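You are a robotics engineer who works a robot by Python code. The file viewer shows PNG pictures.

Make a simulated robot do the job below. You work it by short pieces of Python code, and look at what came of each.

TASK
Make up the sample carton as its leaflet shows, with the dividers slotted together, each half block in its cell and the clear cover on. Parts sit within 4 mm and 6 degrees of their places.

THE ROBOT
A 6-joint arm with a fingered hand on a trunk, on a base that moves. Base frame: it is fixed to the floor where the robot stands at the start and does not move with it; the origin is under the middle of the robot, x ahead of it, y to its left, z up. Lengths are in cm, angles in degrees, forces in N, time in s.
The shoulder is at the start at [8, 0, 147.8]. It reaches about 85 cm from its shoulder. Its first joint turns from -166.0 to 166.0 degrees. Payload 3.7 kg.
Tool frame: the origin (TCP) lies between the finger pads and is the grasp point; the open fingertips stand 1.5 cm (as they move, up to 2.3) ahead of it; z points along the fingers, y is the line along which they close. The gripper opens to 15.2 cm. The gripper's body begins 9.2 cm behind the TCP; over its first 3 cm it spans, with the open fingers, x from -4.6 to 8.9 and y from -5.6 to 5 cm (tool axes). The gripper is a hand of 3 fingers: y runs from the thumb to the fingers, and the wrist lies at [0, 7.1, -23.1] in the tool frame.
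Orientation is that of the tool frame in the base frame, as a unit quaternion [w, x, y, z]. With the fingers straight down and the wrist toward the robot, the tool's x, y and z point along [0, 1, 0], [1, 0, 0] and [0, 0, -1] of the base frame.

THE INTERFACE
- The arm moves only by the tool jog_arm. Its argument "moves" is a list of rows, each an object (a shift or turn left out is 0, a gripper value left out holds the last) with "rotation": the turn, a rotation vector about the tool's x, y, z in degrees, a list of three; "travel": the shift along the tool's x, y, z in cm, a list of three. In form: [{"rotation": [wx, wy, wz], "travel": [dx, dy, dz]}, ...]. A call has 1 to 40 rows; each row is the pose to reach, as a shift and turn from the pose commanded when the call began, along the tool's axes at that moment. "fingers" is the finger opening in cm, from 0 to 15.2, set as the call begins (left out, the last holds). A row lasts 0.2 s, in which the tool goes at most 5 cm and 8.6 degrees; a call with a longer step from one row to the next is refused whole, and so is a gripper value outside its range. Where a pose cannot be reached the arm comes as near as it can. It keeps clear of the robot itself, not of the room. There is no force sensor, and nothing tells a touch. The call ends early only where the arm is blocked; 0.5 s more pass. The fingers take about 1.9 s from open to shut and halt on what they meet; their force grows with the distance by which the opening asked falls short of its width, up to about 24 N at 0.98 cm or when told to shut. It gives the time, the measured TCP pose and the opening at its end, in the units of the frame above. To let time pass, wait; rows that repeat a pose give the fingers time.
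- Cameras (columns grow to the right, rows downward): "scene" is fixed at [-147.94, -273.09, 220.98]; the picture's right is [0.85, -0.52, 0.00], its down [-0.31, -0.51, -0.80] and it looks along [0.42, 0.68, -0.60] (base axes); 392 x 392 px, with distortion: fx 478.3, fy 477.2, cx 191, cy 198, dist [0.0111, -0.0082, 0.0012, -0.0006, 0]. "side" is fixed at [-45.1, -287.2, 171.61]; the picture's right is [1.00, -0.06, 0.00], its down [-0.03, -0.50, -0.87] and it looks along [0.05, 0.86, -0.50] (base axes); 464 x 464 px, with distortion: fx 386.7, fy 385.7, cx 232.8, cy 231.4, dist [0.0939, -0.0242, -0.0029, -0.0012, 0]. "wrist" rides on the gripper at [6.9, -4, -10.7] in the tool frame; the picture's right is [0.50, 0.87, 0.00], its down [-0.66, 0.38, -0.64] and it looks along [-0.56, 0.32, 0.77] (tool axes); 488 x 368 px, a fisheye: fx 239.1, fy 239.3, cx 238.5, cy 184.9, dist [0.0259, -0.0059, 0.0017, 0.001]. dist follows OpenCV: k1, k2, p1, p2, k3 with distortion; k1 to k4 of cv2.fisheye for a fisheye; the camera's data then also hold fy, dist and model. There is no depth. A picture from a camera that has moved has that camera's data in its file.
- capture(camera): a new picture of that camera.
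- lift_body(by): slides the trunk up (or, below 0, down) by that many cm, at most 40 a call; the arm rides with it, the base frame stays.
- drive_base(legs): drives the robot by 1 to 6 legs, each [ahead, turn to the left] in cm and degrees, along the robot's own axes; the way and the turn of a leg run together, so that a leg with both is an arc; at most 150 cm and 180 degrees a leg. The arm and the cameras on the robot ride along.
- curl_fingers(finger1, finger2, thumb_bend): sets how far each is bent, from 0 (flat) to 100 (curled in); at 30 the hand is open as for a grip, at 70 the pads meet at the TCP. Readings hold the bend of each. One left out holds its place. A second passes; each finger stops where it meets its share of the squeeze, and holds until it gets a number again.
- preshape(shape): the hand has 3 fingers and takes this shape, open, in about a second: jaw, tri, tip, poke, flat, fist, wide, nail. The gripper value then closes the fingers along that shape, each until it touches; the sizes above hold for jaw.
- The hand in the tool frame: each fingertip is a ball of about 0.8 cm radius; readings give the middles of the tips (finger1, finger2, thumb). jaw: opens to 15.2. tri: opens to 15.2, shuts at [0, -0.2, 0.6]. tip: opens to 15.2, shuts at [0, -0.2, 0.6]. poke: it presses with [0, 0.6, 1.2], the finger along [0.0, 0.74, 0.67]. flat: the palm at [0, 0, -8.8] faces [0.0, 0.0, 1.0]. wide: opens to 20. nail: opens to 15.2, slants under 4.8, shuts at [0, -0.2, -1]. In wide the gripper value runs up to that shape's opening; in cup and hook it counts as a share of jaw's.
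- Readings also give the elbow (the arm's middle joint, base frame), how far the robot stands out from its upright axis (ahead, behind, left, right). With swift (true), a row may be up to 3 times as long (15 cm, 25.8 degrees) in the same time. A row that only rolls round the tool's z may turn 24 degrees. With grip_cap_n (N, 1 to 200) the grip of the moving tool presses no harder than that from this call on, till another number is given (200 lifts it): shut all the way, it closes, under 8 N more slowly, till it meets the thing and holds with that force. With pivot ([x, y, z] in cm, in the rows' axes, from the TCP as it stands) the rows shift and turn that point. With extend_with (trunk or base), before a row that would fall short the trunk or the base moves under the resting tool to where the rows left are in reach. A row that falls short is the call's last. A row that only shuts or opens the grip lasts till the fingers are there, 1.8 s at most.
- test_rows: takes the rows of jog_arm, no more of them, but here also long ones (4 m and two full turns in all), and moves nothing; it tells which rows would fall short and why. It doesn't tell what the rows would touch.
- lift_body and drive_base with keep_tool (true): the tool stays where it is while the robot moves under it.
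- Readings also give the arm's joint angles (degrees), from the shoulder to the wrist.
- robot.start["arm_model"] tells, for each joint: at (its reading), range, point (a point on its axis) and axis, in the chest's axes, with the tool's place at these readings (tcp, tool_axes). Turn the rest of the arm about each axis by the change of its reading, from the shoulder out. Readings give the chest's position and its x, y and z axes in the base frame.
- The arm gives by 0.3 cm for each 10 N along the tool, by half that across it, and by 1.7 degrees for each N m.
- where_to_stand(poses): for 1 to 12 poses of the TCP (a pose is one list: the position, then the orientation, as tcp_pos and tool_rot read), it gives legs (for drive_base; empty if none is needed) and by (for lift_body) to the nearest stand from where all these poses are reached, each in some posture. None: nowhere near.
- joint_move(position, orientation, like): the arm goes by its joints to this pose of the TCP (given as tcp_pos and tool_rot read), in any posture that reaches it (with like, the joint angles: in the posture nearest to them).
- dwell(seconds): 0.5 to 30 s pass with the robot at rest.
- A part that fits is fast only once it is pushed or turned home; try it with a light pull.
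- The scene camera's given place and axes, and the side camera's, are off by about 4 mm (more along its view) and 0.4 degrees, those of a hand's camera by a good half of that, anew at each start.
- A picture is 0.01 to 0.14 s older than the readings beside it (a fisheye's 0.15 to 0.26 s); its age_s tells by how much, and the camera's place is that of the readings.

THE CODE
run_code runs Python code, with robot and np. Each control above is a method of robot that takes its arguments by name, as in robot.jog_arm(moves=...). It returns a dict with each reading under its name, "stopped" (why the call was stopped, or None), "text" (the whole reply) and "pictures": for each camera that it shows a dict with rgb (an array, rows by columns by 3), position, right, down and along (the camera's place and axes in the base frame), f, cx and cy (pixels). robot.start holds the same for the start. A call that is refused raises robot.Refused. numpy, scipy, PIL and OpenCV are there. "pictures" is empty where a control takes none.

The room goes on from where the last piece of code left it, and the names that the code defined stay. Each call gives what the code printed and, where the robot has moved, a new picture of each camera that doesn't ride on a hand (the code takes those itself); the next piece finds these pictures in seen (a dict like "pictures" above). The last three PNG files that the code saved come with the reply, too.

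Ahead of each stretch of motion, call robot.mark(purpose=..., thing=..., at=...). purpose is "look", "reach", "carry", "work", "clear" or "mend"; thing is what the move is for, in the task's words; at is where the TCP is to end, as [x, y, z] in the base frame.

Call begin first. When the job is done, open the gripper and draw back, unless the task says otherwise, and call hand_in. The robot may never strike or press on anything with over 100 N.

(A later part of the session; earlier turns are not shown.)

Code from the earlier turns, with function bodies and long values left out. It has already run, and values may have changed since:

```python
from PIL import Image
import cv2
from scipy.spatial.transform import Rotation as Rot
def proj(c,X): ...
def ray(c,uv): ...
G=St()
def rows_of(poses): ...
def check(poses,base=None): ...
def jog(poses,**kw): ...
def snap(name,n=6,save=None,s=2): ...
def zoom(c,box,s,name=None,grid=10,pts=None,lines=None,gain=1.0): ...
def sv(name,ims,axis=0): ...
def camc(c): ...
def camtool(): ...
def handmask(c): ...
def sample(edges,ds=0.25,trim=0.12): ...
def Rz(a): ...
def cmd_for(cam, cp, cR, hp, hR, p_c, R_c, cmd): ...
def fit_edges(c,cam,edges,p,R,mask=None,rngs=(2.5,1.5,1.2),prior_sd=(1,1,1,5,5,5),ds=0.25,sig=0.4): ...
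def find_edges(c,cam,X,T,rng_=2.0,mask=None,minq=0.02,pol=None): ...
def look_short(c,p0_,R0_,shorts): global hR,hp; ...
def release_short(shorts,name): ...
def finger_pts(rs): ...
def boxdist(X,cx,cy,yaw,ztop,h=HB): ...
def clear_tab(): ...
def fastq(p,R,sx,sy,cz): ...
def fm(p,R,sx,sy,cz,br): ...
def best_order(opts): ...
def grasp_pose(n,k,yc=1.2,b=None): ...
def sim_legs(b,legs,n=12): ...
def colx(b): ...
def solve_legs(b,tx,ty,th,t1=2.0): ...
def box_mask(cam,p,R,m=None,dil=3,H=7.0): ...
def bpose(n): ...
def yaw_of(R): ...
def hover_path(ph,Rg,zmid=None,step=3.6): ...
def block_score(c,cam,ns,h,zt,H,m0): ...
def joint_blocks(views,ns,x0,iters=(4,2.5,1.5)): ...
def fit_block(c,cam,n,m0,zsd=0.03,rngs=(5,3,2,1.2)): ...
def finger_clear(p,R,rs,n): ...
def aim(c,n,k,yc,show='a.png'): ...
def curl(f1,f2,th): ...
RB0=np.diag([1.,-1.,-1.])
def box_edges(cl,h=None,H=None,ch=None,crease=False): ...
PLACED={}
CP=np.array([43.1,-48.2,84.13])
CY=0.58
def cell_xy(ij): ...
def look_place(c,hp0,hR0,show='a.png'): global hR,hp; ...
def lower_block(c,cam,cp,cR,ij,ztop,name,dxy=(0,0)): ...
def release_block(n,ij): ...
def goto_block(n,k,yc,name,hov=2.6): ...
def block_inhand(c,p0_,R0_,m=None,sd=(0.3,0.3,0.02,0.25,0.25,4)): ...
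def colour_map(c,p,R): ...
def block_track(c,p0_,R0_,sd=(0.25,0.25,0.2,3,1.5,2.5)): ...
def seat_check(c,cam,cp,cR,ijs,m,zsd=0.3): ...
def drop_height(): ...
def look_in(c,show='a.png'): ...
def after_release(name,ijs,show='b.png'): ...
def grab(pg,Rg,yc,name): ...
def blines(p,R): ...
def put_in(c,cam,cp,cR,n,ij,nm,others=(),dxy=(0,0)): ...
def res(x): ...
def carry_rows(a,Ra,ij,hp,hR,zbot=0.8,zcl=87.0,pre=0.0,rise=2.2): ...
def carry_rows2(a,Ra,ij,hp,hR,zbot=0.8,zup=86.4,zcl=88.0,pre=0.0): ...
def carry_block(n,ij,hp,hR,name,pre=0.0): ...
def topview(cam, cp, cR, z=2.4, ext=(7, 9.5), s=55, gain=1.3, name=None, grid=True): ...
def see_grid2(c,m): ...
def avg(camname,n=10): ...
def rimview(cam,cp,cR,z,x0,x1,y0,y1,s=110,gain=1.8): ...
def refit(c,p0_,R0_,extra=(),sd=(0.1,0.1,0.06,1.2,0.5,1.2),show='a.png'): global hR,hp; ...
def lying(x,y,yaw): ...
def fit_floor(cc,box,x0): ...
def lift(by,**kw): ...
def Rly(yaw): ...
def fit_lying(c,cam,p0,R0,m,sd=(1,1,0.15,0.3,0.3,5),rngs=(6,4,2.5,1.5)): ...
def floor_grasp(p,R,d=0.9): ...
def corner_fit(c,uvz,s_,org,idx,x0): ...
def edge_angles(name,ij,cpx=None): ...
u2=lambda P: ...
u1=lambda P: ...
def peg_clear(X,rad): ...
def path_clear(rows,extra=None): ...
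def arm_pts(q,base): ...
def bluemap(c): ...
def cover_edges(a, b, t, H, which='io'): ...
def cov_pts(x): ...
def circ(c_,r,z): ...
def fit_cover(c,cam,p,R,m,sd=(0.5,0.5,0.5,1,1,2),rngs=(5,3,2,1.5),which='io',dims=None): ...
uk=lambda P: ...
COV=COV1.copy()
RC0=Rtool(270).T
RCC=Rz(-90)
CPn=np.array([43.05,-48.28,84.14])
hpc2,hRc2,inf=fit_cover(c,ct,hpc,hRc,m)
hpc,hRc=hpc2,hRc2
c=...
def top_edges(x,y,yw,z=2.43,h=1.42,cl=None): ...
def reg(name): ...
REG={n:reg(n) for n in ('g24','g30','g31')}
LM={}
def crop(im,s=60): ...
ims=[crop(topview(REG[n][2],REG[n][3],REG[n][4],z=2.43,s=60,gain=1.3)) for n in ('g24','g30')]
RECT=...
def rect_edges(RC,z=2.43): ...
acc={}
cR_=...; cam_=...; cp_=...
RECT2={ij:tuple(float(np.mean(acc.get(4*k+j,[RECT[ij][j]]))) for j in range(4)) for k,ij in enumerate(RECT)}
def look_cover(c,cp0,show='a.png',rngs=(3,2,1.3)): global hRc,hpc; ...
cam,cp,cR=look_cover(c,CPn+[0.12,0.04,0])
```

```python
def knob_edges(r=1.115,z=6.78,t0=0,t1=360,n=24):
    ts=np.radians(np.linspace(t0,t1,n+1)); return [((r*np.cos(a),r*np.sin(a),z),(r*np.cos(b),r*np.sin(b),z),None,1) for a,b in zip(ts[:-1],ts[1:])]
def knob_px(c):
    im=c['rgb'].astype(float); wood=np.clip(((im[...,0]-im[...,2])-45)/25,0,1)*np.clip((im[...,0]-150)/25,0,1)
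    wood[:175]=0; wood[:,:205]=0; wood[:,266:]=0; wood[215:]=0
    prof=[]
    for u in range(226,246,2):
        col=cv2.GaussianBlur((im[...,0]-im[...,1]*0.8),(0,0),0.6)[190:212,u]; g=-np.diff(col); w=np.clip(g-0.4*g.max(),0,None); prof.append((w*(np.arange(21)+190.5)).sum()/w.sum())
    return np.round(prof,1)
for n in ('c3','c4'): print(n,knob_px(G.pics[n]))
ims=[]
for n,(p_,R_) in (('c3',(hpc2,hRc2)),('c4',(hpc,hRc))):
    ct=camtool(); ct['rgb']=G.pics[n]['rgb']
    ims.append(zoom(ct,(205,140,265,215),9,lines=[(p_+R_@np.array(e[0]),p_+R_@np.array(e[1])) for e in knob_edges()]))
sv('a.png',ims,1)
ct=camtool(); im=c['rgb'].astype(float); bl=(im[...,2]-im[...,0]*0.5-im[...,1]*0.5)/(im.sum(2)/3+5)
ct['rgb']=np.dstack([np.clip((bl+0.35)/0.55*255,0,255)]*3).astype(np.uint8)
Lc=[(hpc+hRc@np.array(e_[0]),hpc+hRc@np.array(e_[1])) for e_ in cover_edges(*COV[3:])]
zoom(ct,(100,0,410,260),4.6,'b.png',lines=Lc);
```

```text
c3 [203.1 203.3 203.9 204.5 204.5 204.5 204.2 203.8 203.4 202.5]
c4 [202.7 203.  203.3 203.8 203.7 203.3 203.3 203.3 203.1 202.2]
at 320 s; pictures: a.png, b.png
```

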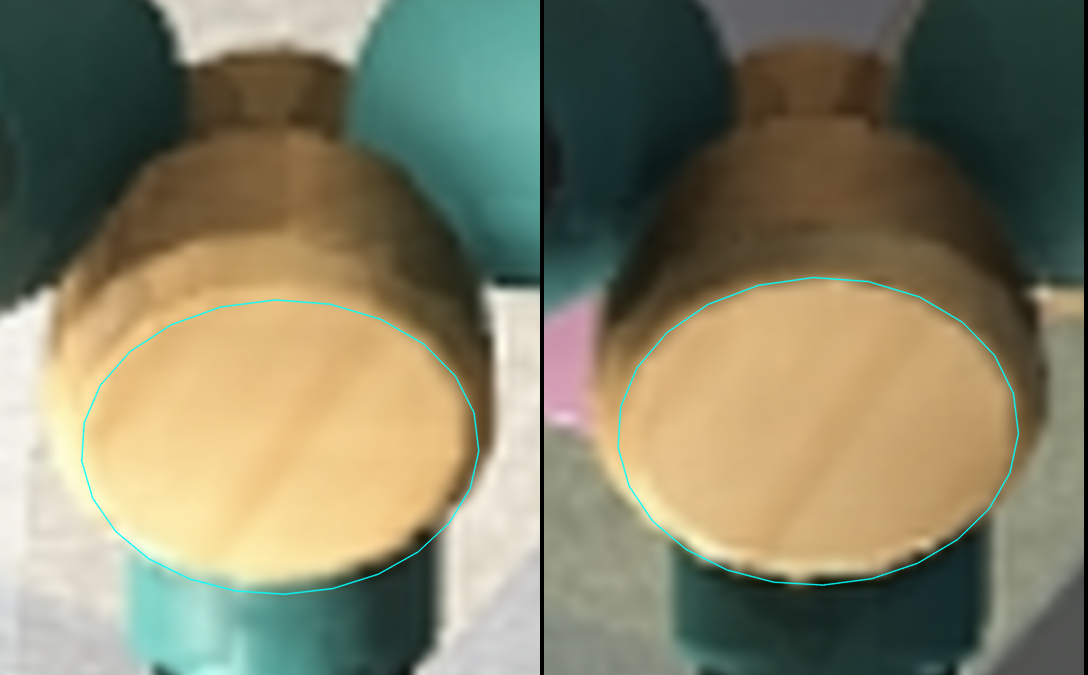

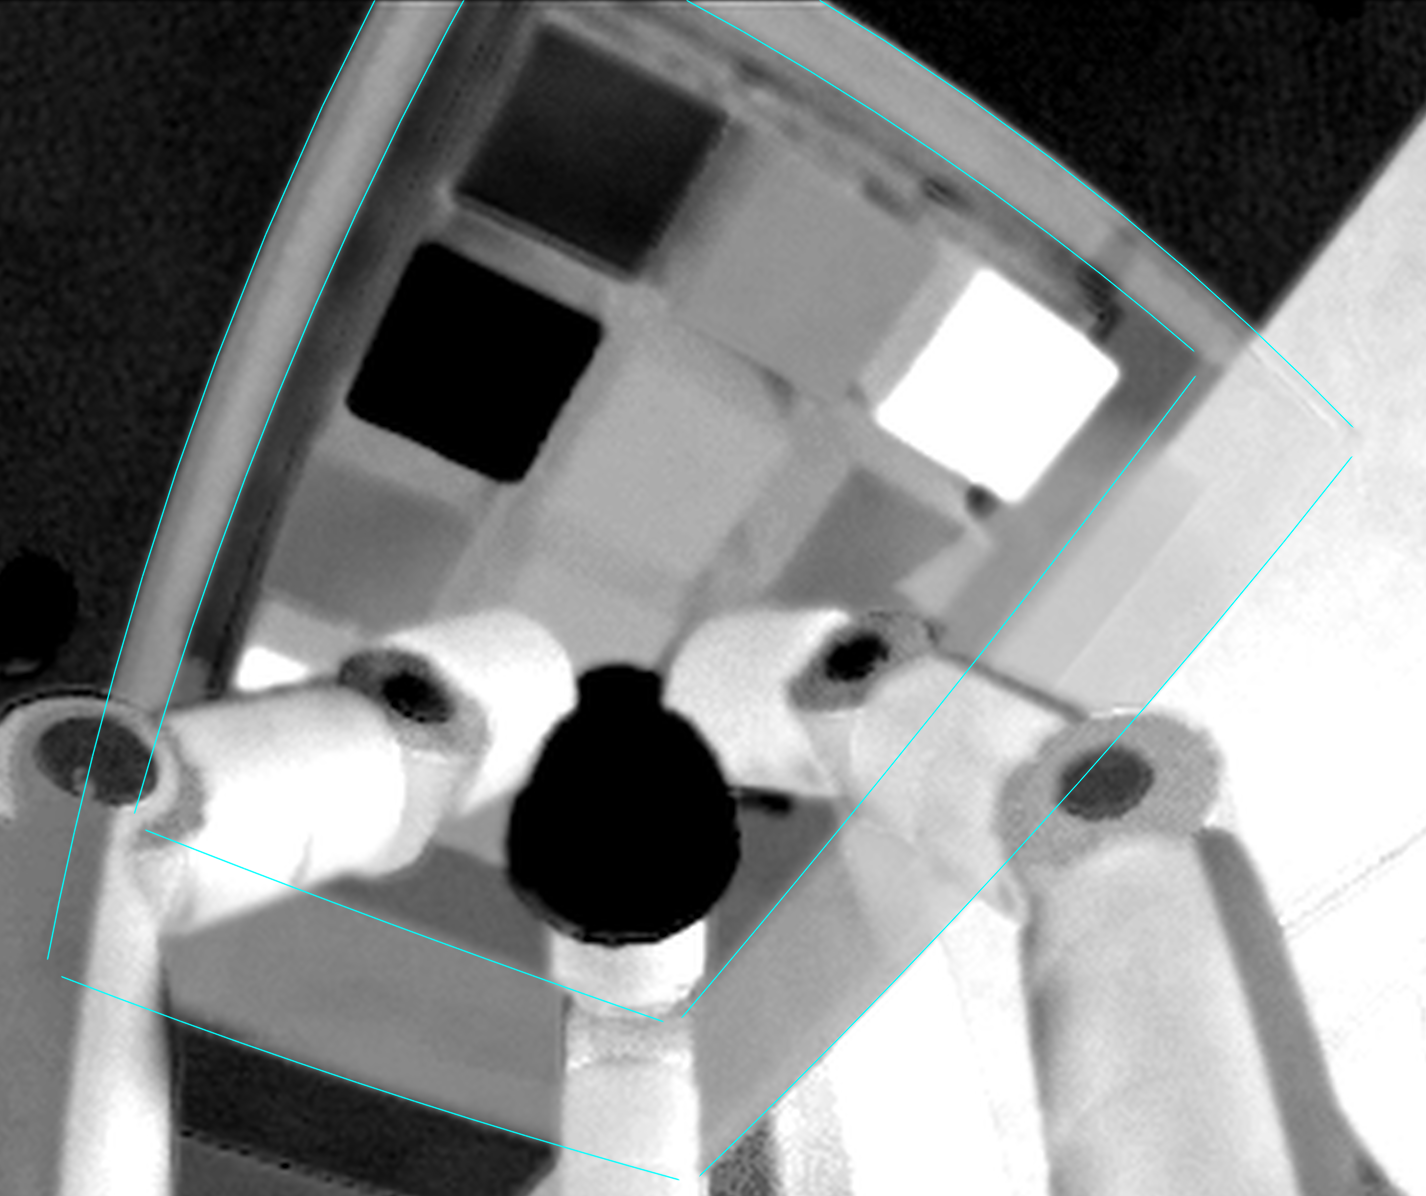

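```python
def bluemap(c):
    im=c['rgb'].astype(float); bl=(im[...,2]-im[...,0]*0.5-im[...,1]*0.5)/(im.sum(2)/3+5)
    return {'lin':np.dstack([np.clip(bl+0.6,0.05,1.5)]*3)}
def look_cover(c,cp0,show='a.png',rngs=(3,2,1.3),which='io',sd=(0.2,0.2,0.15,1.5,1.5,1.5),skip=()):
    global hpc,hRc
    cam=camc(c); ct=camtool(); ct['rgb']=c['rgb']; m=cv2.dilate(handmask(c),np.ones((3,3),np.uint8))
    m[145:,85:140]=1; m[150:,330:390]=1; m[140:215,205:266]=1
    cp,cR,i1=fit_edges(c,cam,rect_edges(RECT2),cp0,Rz(CY),m,rngs=(2.5,1.5,1.2),prior_sd=(0.3,0.3,0.15,0.08,0.08,0.3),sig=0.5)
    print('carton',cp,np.degrees(Rot.from_matrix(cR).as_rotvec()),i1['n'],round(i1['mad'],2),i1['per'])
    m2=m.copy(); m2[95:152,335:420]=1     # near wall's top edge over the bluish floor
    E=[e+(40,) for j,e in enumerate(cover_edges(*COV[3:])) if j not in skip]
    X,T,Pl,I=sample(E)
    hpc,hRc,i2=fit_edges(bluemap(c),ct,E,hpc,hRc,m2,rngs=rngs,prior_sd=sd,sig=0.4)
    print('cover in hand',hpc,np.degrees(Rot.from_matrix(hRc@RC0.T).as_rotvec()),i2['n'],round(i2['mad'],2),i2['per'])
    Pp=cam['p']+cam['Rt']@hpc; PR=cam['Rt']@hRc
    print('cover on carton',cR.T@(Pp-cp),np.degrees(Rot.from_matrix(cR.T@PR@RCC.T).as_rotvec()),'tcp',cR.T@(cam['p']-cp))
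    L2=[(cam['p']+cam['Rt']@a,cam['p']+cam['Rt']@b_) for a,b_ in i2['lines']]
    if show: zoom(cam,(60,0,440,280),3.8,show,gain=1.2,lines=i1['lines']+L2)
    return cam,cp,cR
cam,cp,cR=look_cover(c,cp,show=None)
rows=[cmd_for(cam,cp,cR,hpc,hRc,[0,0,z],RCC,c['cmd']) for z in (2.95,2.2,1.2,0.62,0.52,0.52)]
jog(rows); print(G.last['fingertips'])
c=snap('c5',n=16); cam,cp,cR=look_cover(c,cp)
```

```text
carton [ 43.17 -48.25  84.17] [-0.02  0.01  0.52] 191 0.14 [0.56, 0.1, 0.05, 0.01, -0.47, 0.42, 0.01, -0.45, -0.35, -0.35, -0.02, 0.24, 0.03, -0.06, 0.06, 0.07, 0.02, -0.01, 0.02, 0.06]
cover in hand [-0.22 -0.15  5.09] [ 2.12 -2.12 -1.09] 147 0.16 [-0.08, -0.04, 0.18, -1.6, 0.03, 0.05, -1.01, 0.06]
cover on carton [0.02 0.04 3.1 ] [ 2.59 -0.61 -0.03] tcp [ 0.   -0.22  8.2 ]
t 322.1 stopped None tcp [ 43.11 -48.42  89.82] err [-0.04 -0.22 -0.07] rot err [-0.13  0.15 -0.16] open 1.87 bend [68.0, 67.0, 65.0] q [82.2, 11.1, 0.0, 82.4, 36.8, -84.9, 98.5] cz 147.86
[[1.24, 0.7, 0.64], [-1.37, 0.79, 0.49], [-0.04, -1.6, 0.48]]
carton [ 43.12 -48.24  84.19] [ 0.01 -0.05  0.42] 178 0.17 [0.77, 0.1, 0.15, -0.02, 0.01, -0.4, 0.06, -0.41, -0.47, -0.16, 0.21, 0.2, 0.03, None, 0.23, -0.23, -0.02, 0.28, 0.1, -0.06]
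cover in hand [-0.25 -0.14  5.1 ] [ 1.71 -2.44 -1.09] 132 0.07 [-0.0, -0.01, 0.52, -1.29, 0.01, -0.01, -0.28, -0.01]
cover on carton [-0.04 -0.08  0.48] [ 0.01  0.68 -0.05] tcp [ 0.03 -0.11  5.59]
at 322 s; pictures: scene, side, a.png
```

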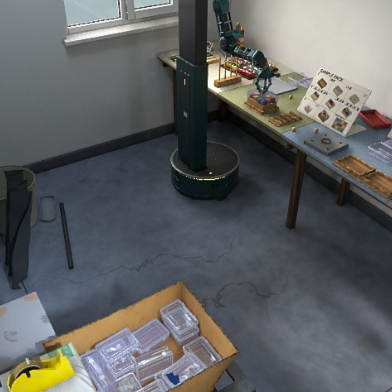

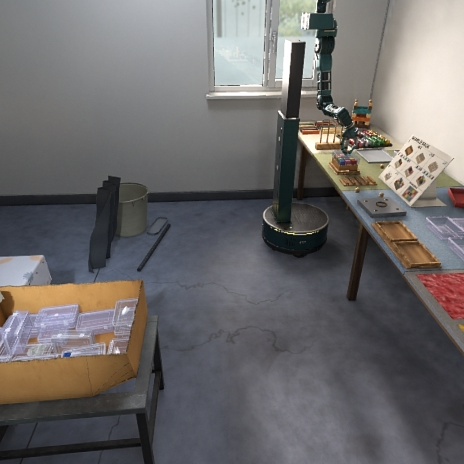

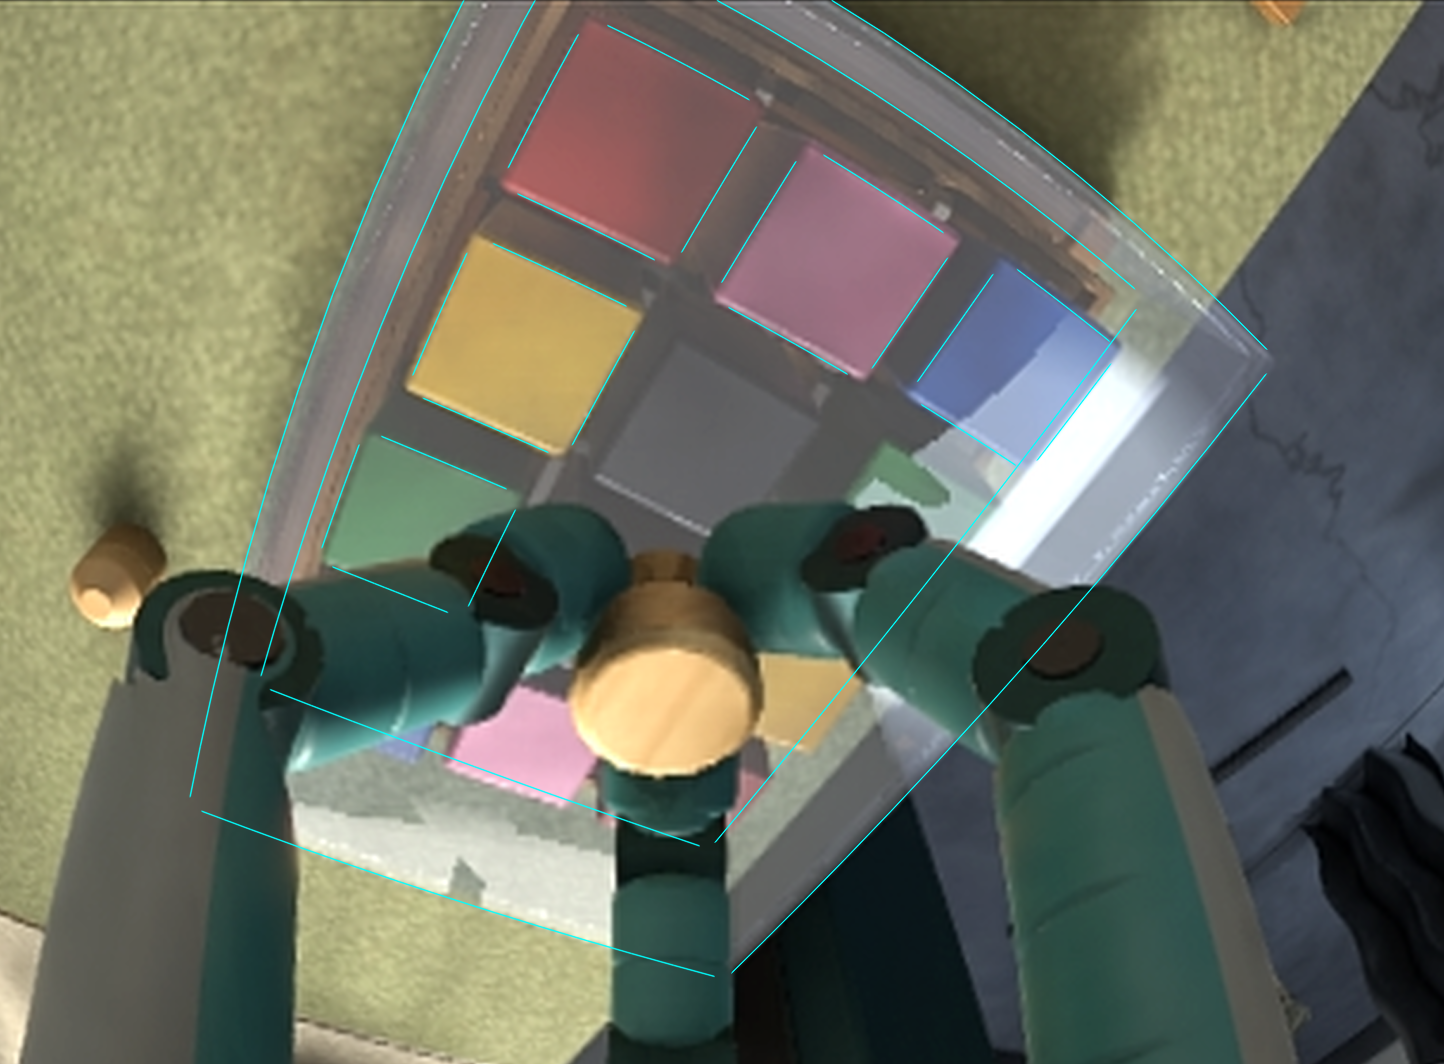

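```python
def rimcheck(c,cam,cp,cR,name='a.png'):
    Pp=cam['p']+cam['Rt']@hpc; PR=cam['Rt']@hRc; s=130; ims=[]
    for (x0,x1,y0,y1) in ((4.6,7.2,-7.5,3.5),(-6.8,5.0,-9.3,-6.8)):
        xs=np.arange(x1,x0,-1/s); ys=np.arange(y1,y0,-1/s)
        X,Y=np.meshgrid(xs,ys,indexing='ij'); P=cp+np.stack([X,Y,0*X],-1).reshape(-1,3)@cR.T
        uv=proj(cam,P).reshape(X.shape+(2,)).astype(np.float32)
        im=cv2.remap(np.clip((c['rgb'].astype(float)-55)*2.6,0,255).astype(np.uint8),uv[...,0],uv[...,1],cv2.INTER_LANCZOS4)
        def draw(A,B,col):
            Q=np.linspace(A,B,12); d=Q-cam['position']; n_=cR[:,2]; t=((cp-cam['position'])@n_)/(d@n_); L=(cam['position']+d*t[:,None]-cp)@cR
            q=np.c_[(y1-L[:,1])*s,(x1-L[:,0])*s]
            for k in range(0,11,2): cv2.line(im,tuple((q[k]*16).astype(int)),tuple((q[k+1]*16).astype(int)),col,1,cv2.LINE_AA,4)
        for a_,b_ in (((5.8,8.12),(5.8,-8.12)),((5.8,-8.12),(-5.8,-8.12)),((-5.8,-8.12),(-5.8,8.12))): draw(cp+cR@np.r_[a_,0],cp+cR@np.r_[b_,0],(255,255,0))
        for e_ in cover_edges(*COV[3:],which='i'): draw(Pp+PR@np.array(e_[0]),Pp+PR@np.array(e_[1]),(0,255,255))
        ims.append(im if im.shape[1]>im.shape[0] else np.ascontiguousarray(np.rot90(im)))
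    sv(name,ims,0)
rimcheck(c,cam,cp,cR)
```

```text
at 322 s; pictures: a.png
```

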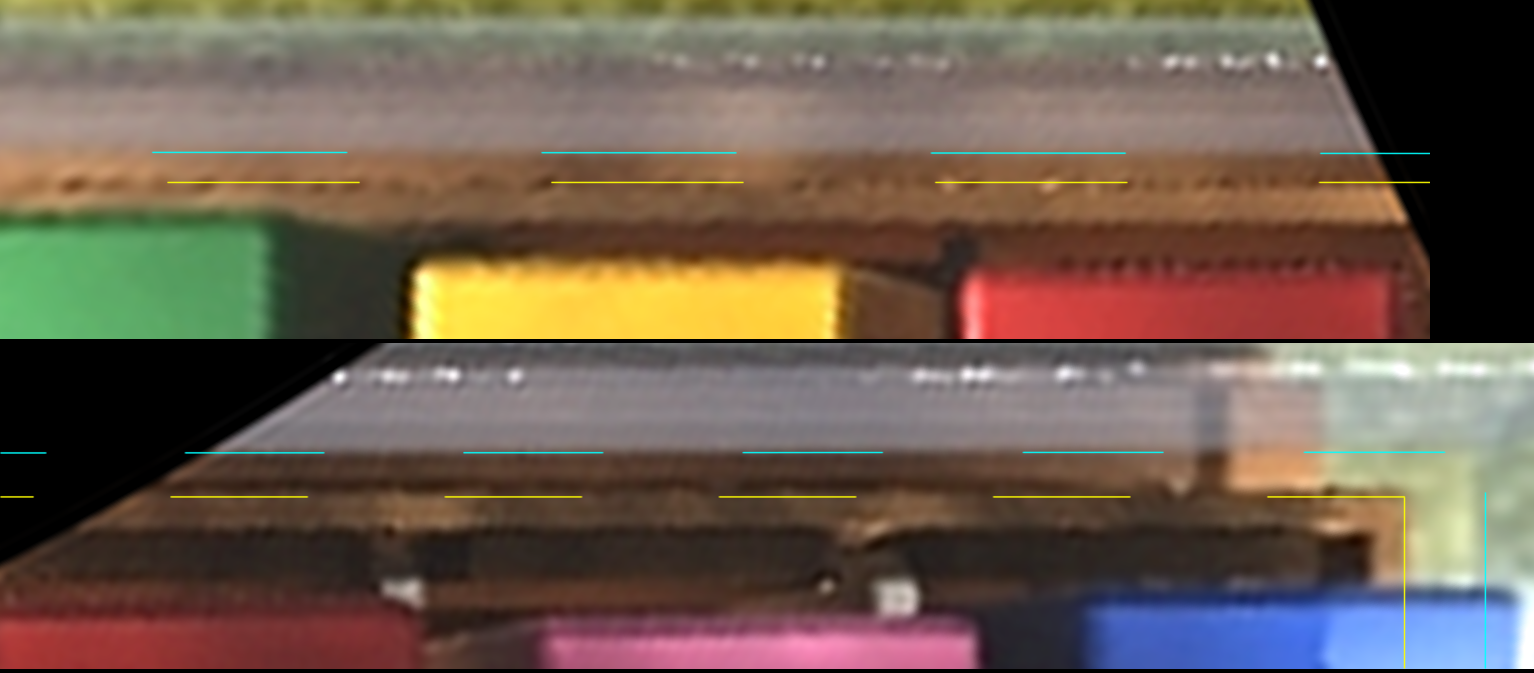

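```python
a=G.p.copy()
rows=[(a+cR@np.array(d),G.R) for d in ((0.02,0.03,-0.25),(0.02,0.04,-0.6),(0.02,0.04,-1.0),(0.02,0.04,-1.35),(0.02,0.04,-1.45),(0.02,0.04,-1.45))]
jog(rows); print(G.last['fingertips'])
c=snap('c6',n=16); cam,cp,cR=look_cover(c,cp); rimcheck(c,cam,cp,cR,'b.png')
```

```text
t 323.8 stopped None tcp [ 43.12 -48.38  88.39] err [-0.05 -0.22 -0.05] rot err [-0.13  0.15 -0.16] open 1.87 bend [67.0, 67.0, 65.0] q [82.0, 11.3, 0.0, 79.2, 37.0, -82.3, 96.8] cz 147.86
[[1.24, 0.7, 0.64], [-1.37, 0.79, 0.49], [-0.04, -1.6, 0.48]]
carton [ 43.09 -48.18  84.25] [-0.01  0.01  0.48] 167 0.23 [0.75, 0.48, 0.23, 0.01, 0.13, -0.21, 0.19, -0.44, -0.29, -0.21, 0.46, 0.06, -0.19, None, None, -0.3, 0.26, -0.04, 0.16, -0.2]
cover in hand [-0.26 -0.14  5.1 ] [ 1.59 -2.58 -1.07] 130 0.14 [0.05, 0.06, None, None, 0.01, -0.08, -0.49, -0.06]
cover on carton [ 0.05  0.02 -0.93] [ 0.2   0.67 -0.09] tcp [ 0.1  -0.02  4.18]
at 324 s; pictures: scene, side, a.png, b.png
```

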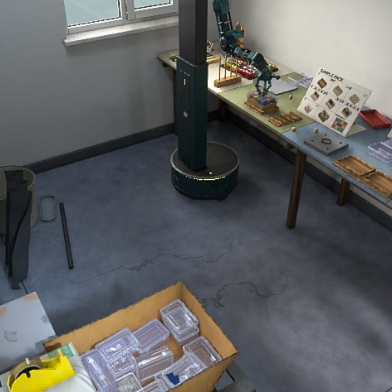

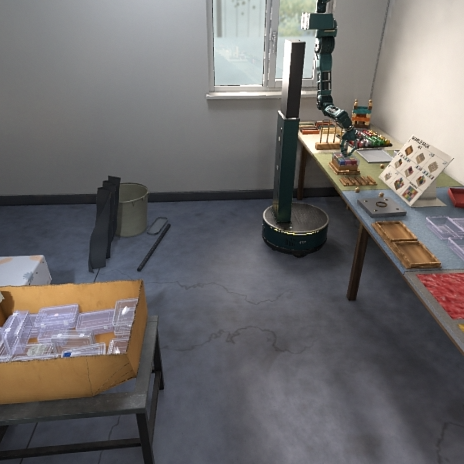

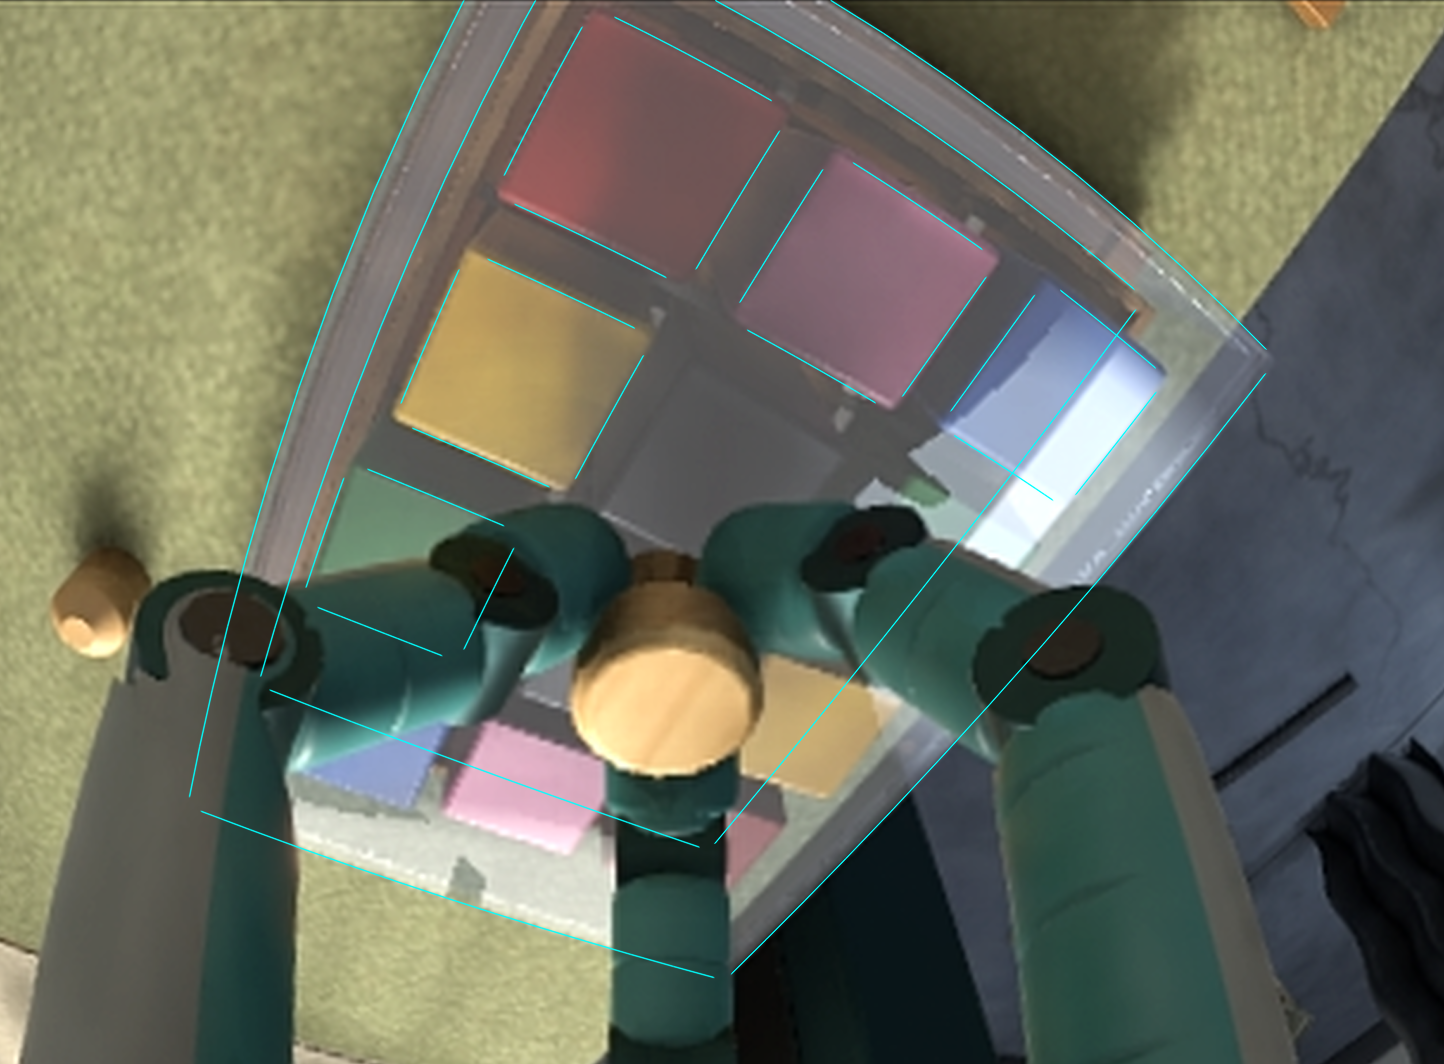

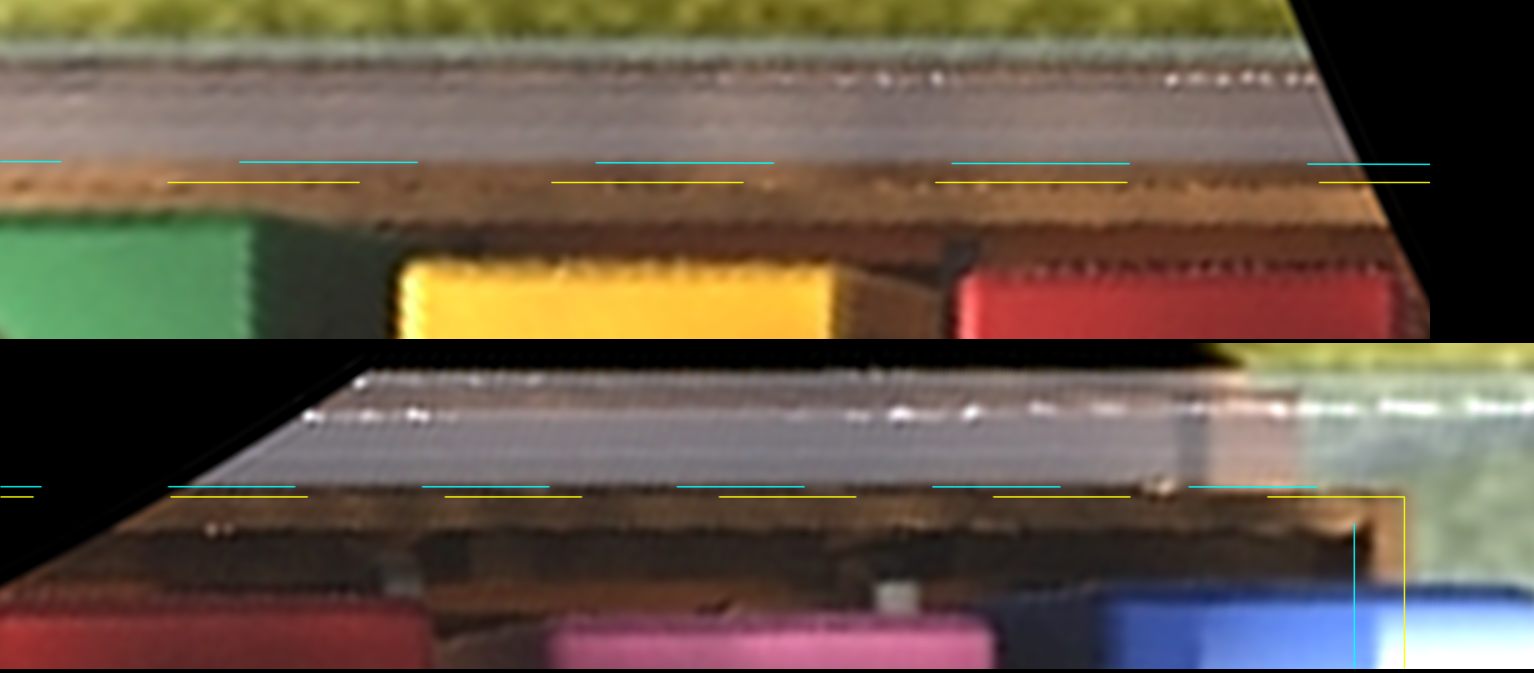

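```python
robot.mark(purpose='work',thing='clear cover',at=[43.1,-48.3,88.0])
a=G.p.copy()
rows=[(a+np.array([0,0,dz]),G.R) for dz in (-0.3,-0.55,-0.7,-0.7)]
jog(rows); print(G.last['fingertips'])
c=snap('c7',n=16); cam,cp,cR=look_cover(c,cp,skip=(2,3)); rimcheck(c,cam,cp,cR,'b.png')
```

```text
t 325.1 stopped None tcp [ 43.18 -48.46  87.93] err [ 0.01 -0.3   0.19] rot err [-0.13 -0.18 -0.07] open 1.83 bend [67.0, 67.0, 65.0] q [82.3, 11.5, 0.0, 77.5, 37.6, -81.4, 95.8] cz 147.85
[[1.24, 0.7, 0.64], [-1.37, 0.79, 0.49], [0.02, -1.47, 0.51]]
carton [ 43.06 -48.3   84.17] [ 0.02 -0.03  0.46] 153 0.15 [0.86, 0.13, 0.07, 0.03, -0.72, -0.3, 0.0, -0.23, 0.01, -0.11, 0.13, -0.46, -0.04, None, None, -0.27, -0.43, 0.12, 0.08, -0.02]
cover in hand [-0.26 -0.13  5.06] [ 1.97 -2.52 -1.1 ] 130 0.1 [0.03, -0.04, 0.01, -0.02, -0.6, -0.02]
cover on carton [ 0.06  0.02 -1.35] [ 0.19 -0.02 -0.05] tcp [ 0.1  -0.04  3.72]
at 325 s; pictures: scene, side, a.png, b.png
```

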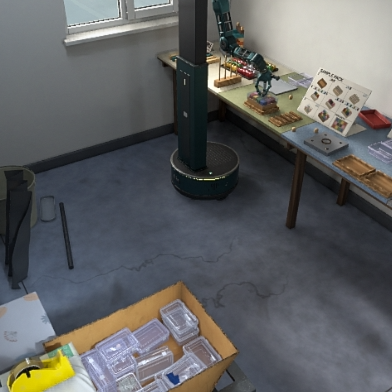

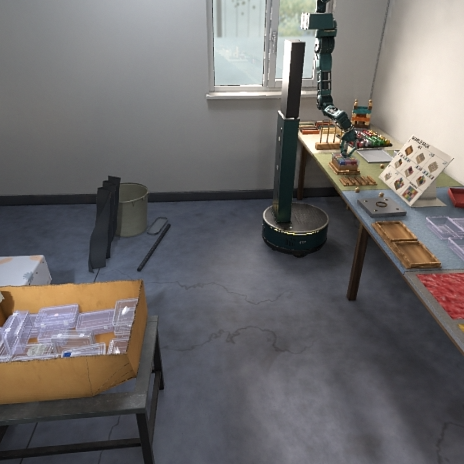

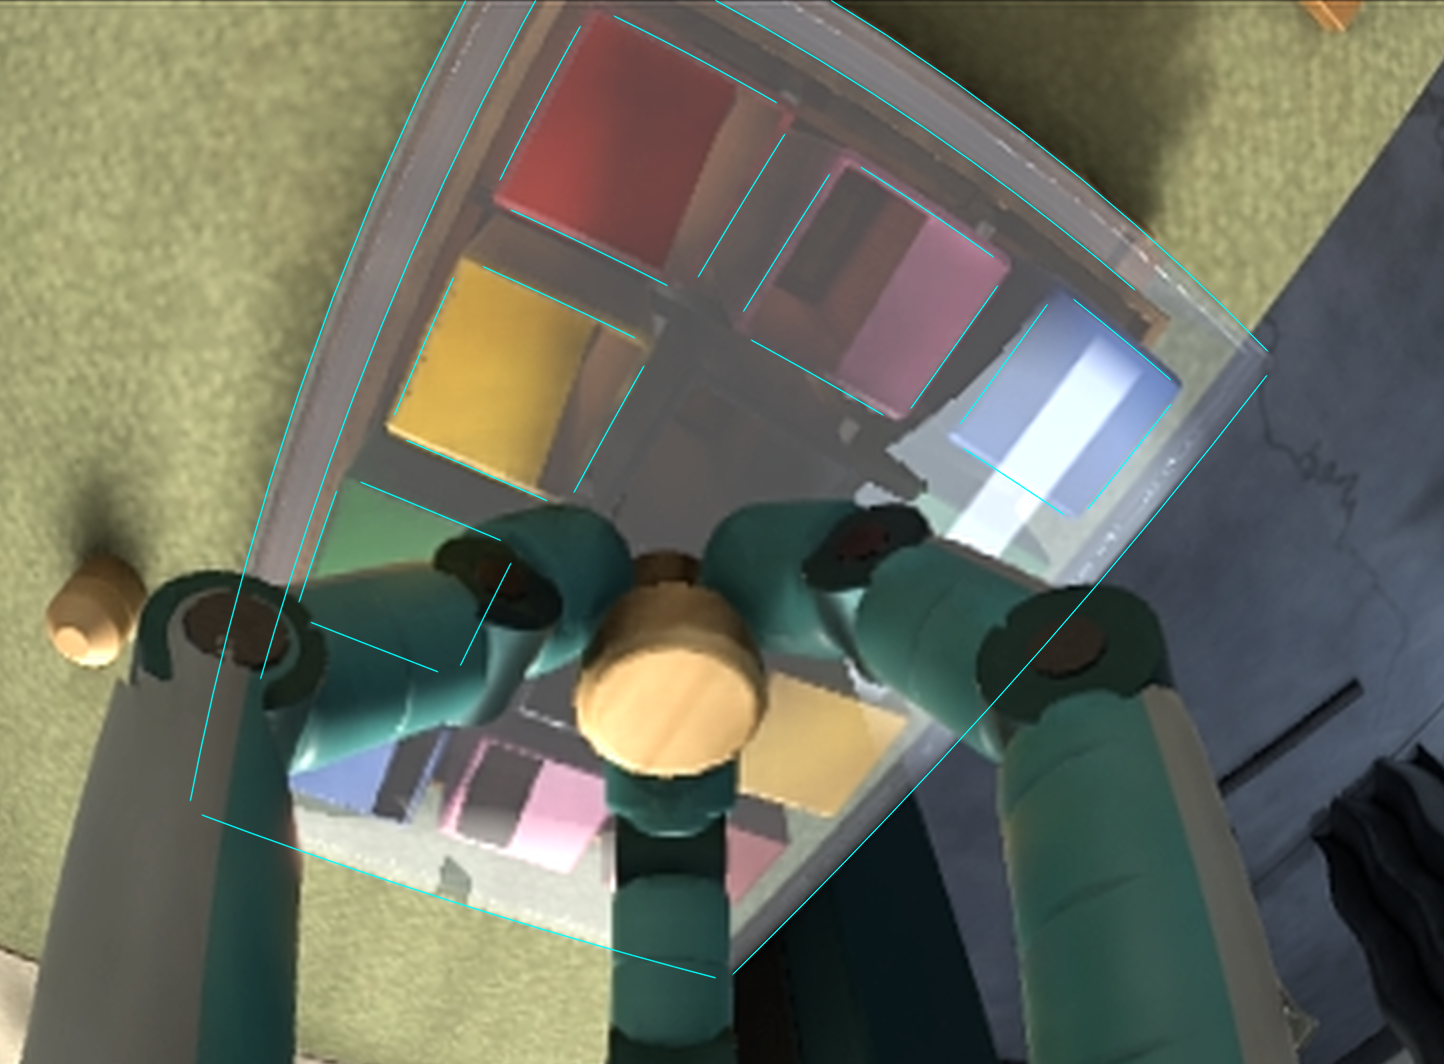

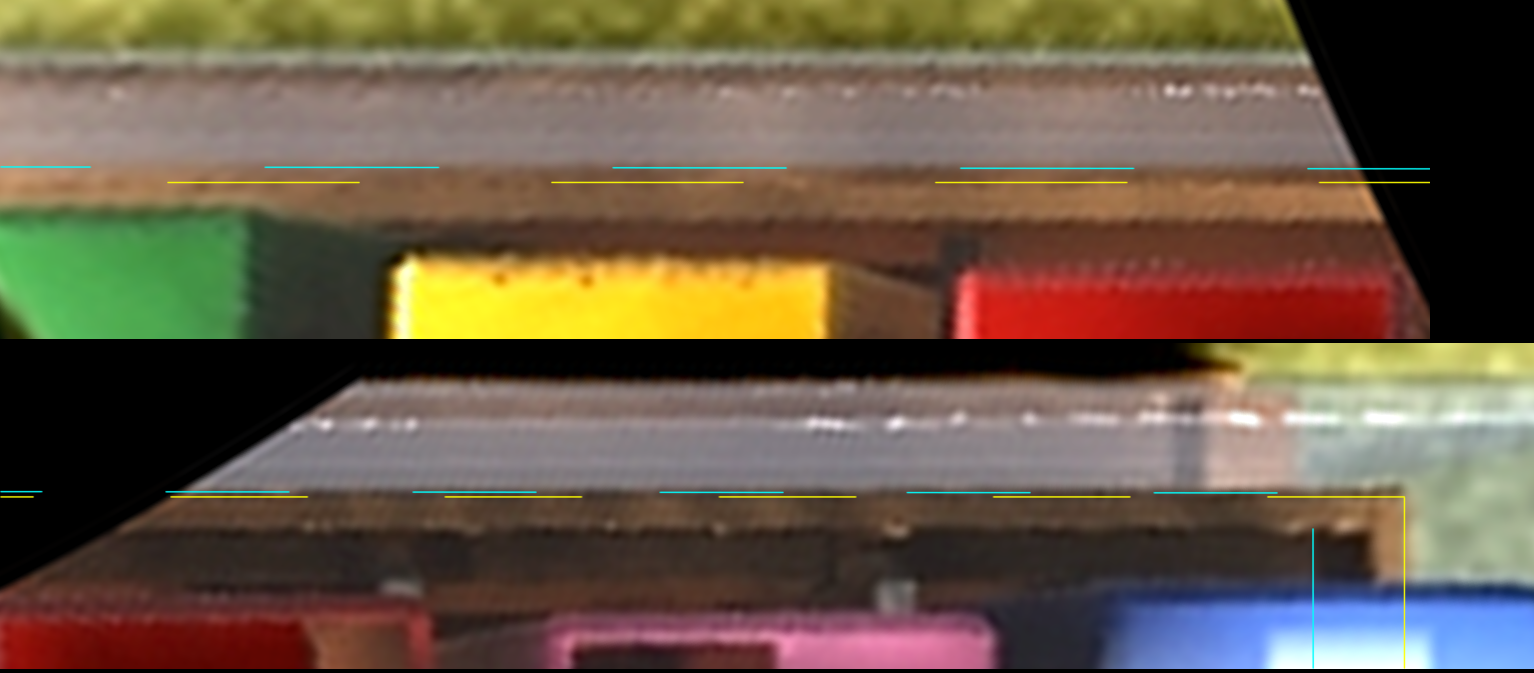

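```python
a=G.p.copy()
rows=[(a+np.array(d),G.R) for d in ((0,0,0.25),(0,0,0.28),(0,0,0.3),(0,0,0.5),(0,0,2.0),(0,0,4.8),(-0.3,0,8.0),(-1.0,0,10.8),(-1.7,0,12.3),(-2,0,12.6),(-2,0,12.6))]
print(check(rows)); tx=robot.test_rows(moves=rows_of(rows))['text']; print(tx[:40])
if tx.startswith('every'):
    robot.mark(purpose='clear',thing='clear cover',at=[float(v) for v in rows[-1][0]])
    jog(rows,fingers=8.0); print(G.last['fingertips'])
    c=snap('c8',n=16); cam=camc(c)
    zoom(cam,(130,0,370,200),5.5,'a.png',gain=1.15)
```

```text
10.413702782568805
every row is in reach
fingertips at the 
t 327.5 stopped None tcp [ 41.28 -48.26 100.46] err [ 0.11 -0.1   0.12] rot err [-0.13 -0.01 -0.16] open 7.96 bend [49.0, 49.0, 49.0] q [85.1, 12.8, 0.0, 103.4, 38.6, -104.6, 110.2] cz 147.84
[[4.13, 2.41, 0.56], [-4.23, 2.44, 0.65], [-0.05, -4.81, 0.56]]
at 328 s; pictures: scene, side, a.png
```

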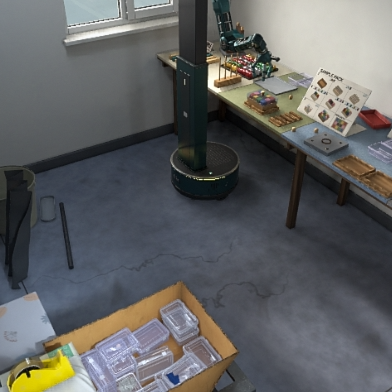

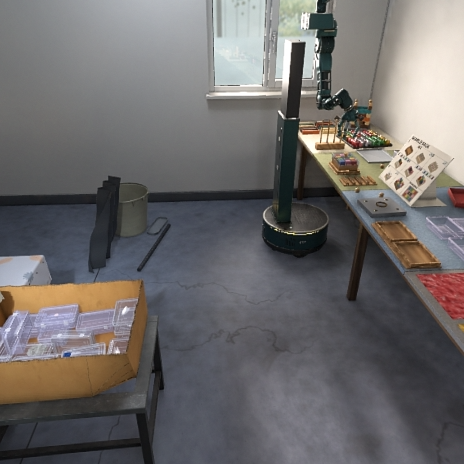

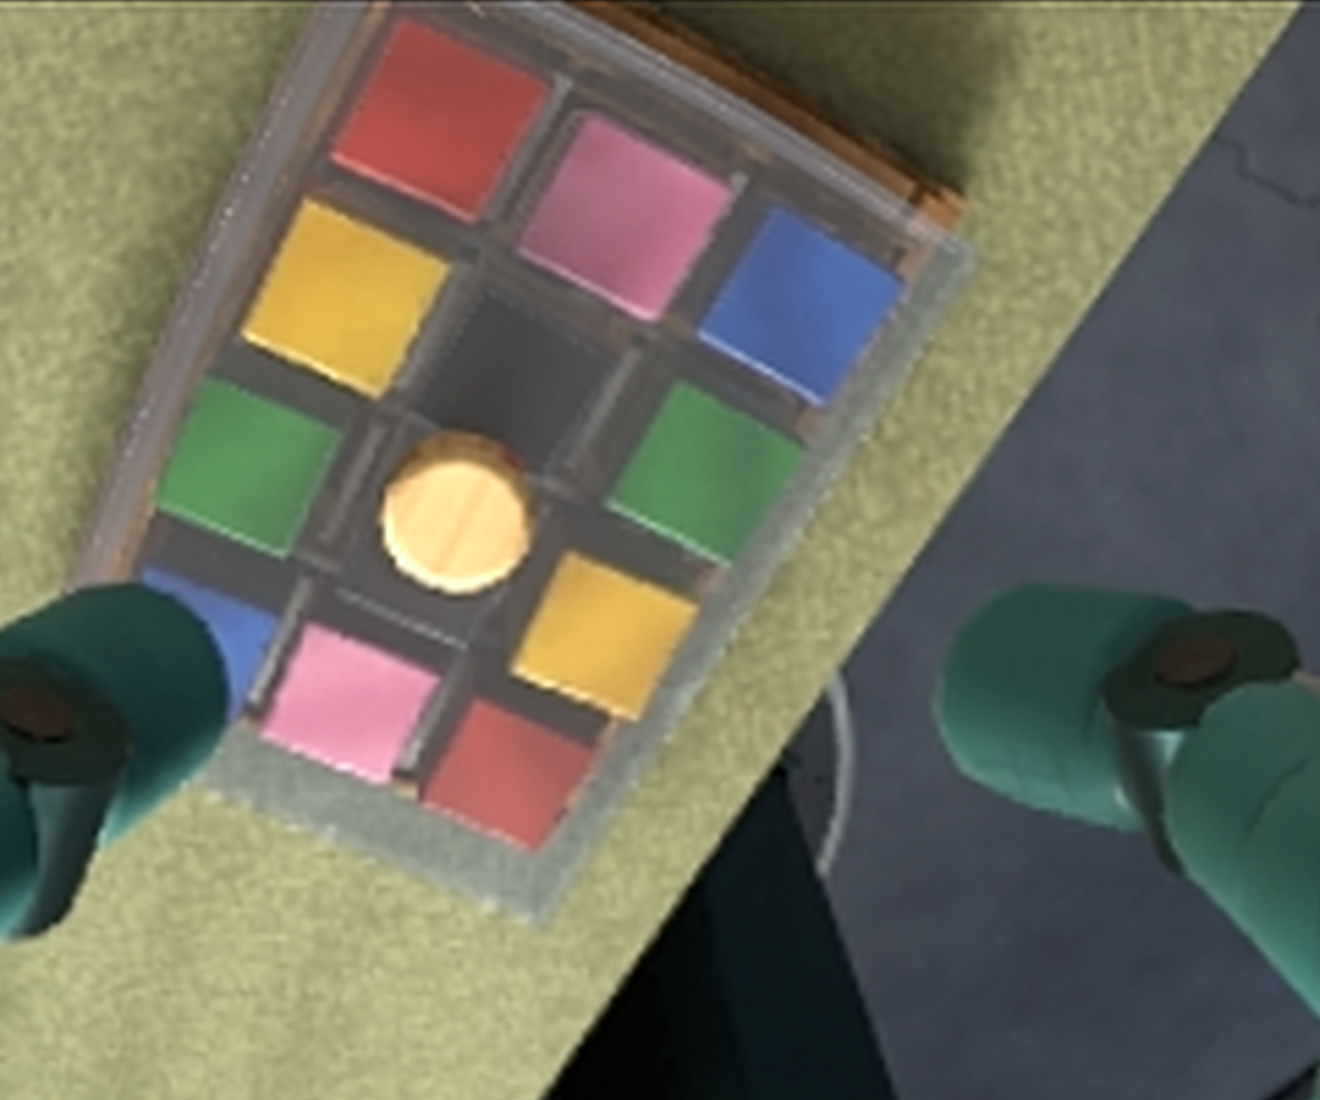

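```python
m=cv2.dilate(handmask(c),np.ones((3,3),np.uint8))
cp,cR,i1=fit_edges(c,cam,rect_edges(RECT2),np.array([43.08,-48.27,84.15]),Rz(0.5),m,rngs=(2,1.5,1.2),prior_sd=(0.3,0.3,0.15,0.08,0.08,0.3),sig=0.5)
print('carton',cp,np.degrees(Rot.from_matrix(cR).as_rotvec()),i1['n'],round(i1['mad'],2))
p,R,i2=fit_edges(bluemap(c),cam,[e+(40,) for e in cover_edges(*COV[3:],which='o')],cp+[0,0,-1.3],cR@RCC,m,rngs=(3,2,1.3),prior_sd=(0.3,0.3,0.3,1,1,1.5),sig=0.4)
print('cover on carton',cR.T@(p-cp),np.degrees(Rot.from_matrix(cR.T@R@RCC.T).as_rotvec()),i2['n'],i2['per'])
t=topview(cam,cp,cR,z=2.3,s=50,gain=1.15)
lf=camc(G.pics['w4']); l=zoom(lf,(0,0,488,368),2.2,gain=1.0)
sv('a.png',[t,l],1)
sc=avg('scene',6); sd=avg('side',6); s0=robot.start['pictures']
sv('b.png',[np.hstack([zoom(s0['side'],(280,90,464,260),4.5),zoom(sd,(280,90,464,260),4.5)]),np.hstack([zoom(s0['scene'],(170,15,392,200),3.73),zoom(sc,(170,15,392,200),3.73)])],0)
```

```text
carton [ 42.98 -48.12  84.4 ] [-0.01 -0.    0.53] 197 0.18
cover on carton [ 0.15  0.07 -1.69] [ 0.29 -0.69 -0.16] 122 [-0.02, -0.02, 0.05, 0.08]
at 328 s; pictures: b.png
```

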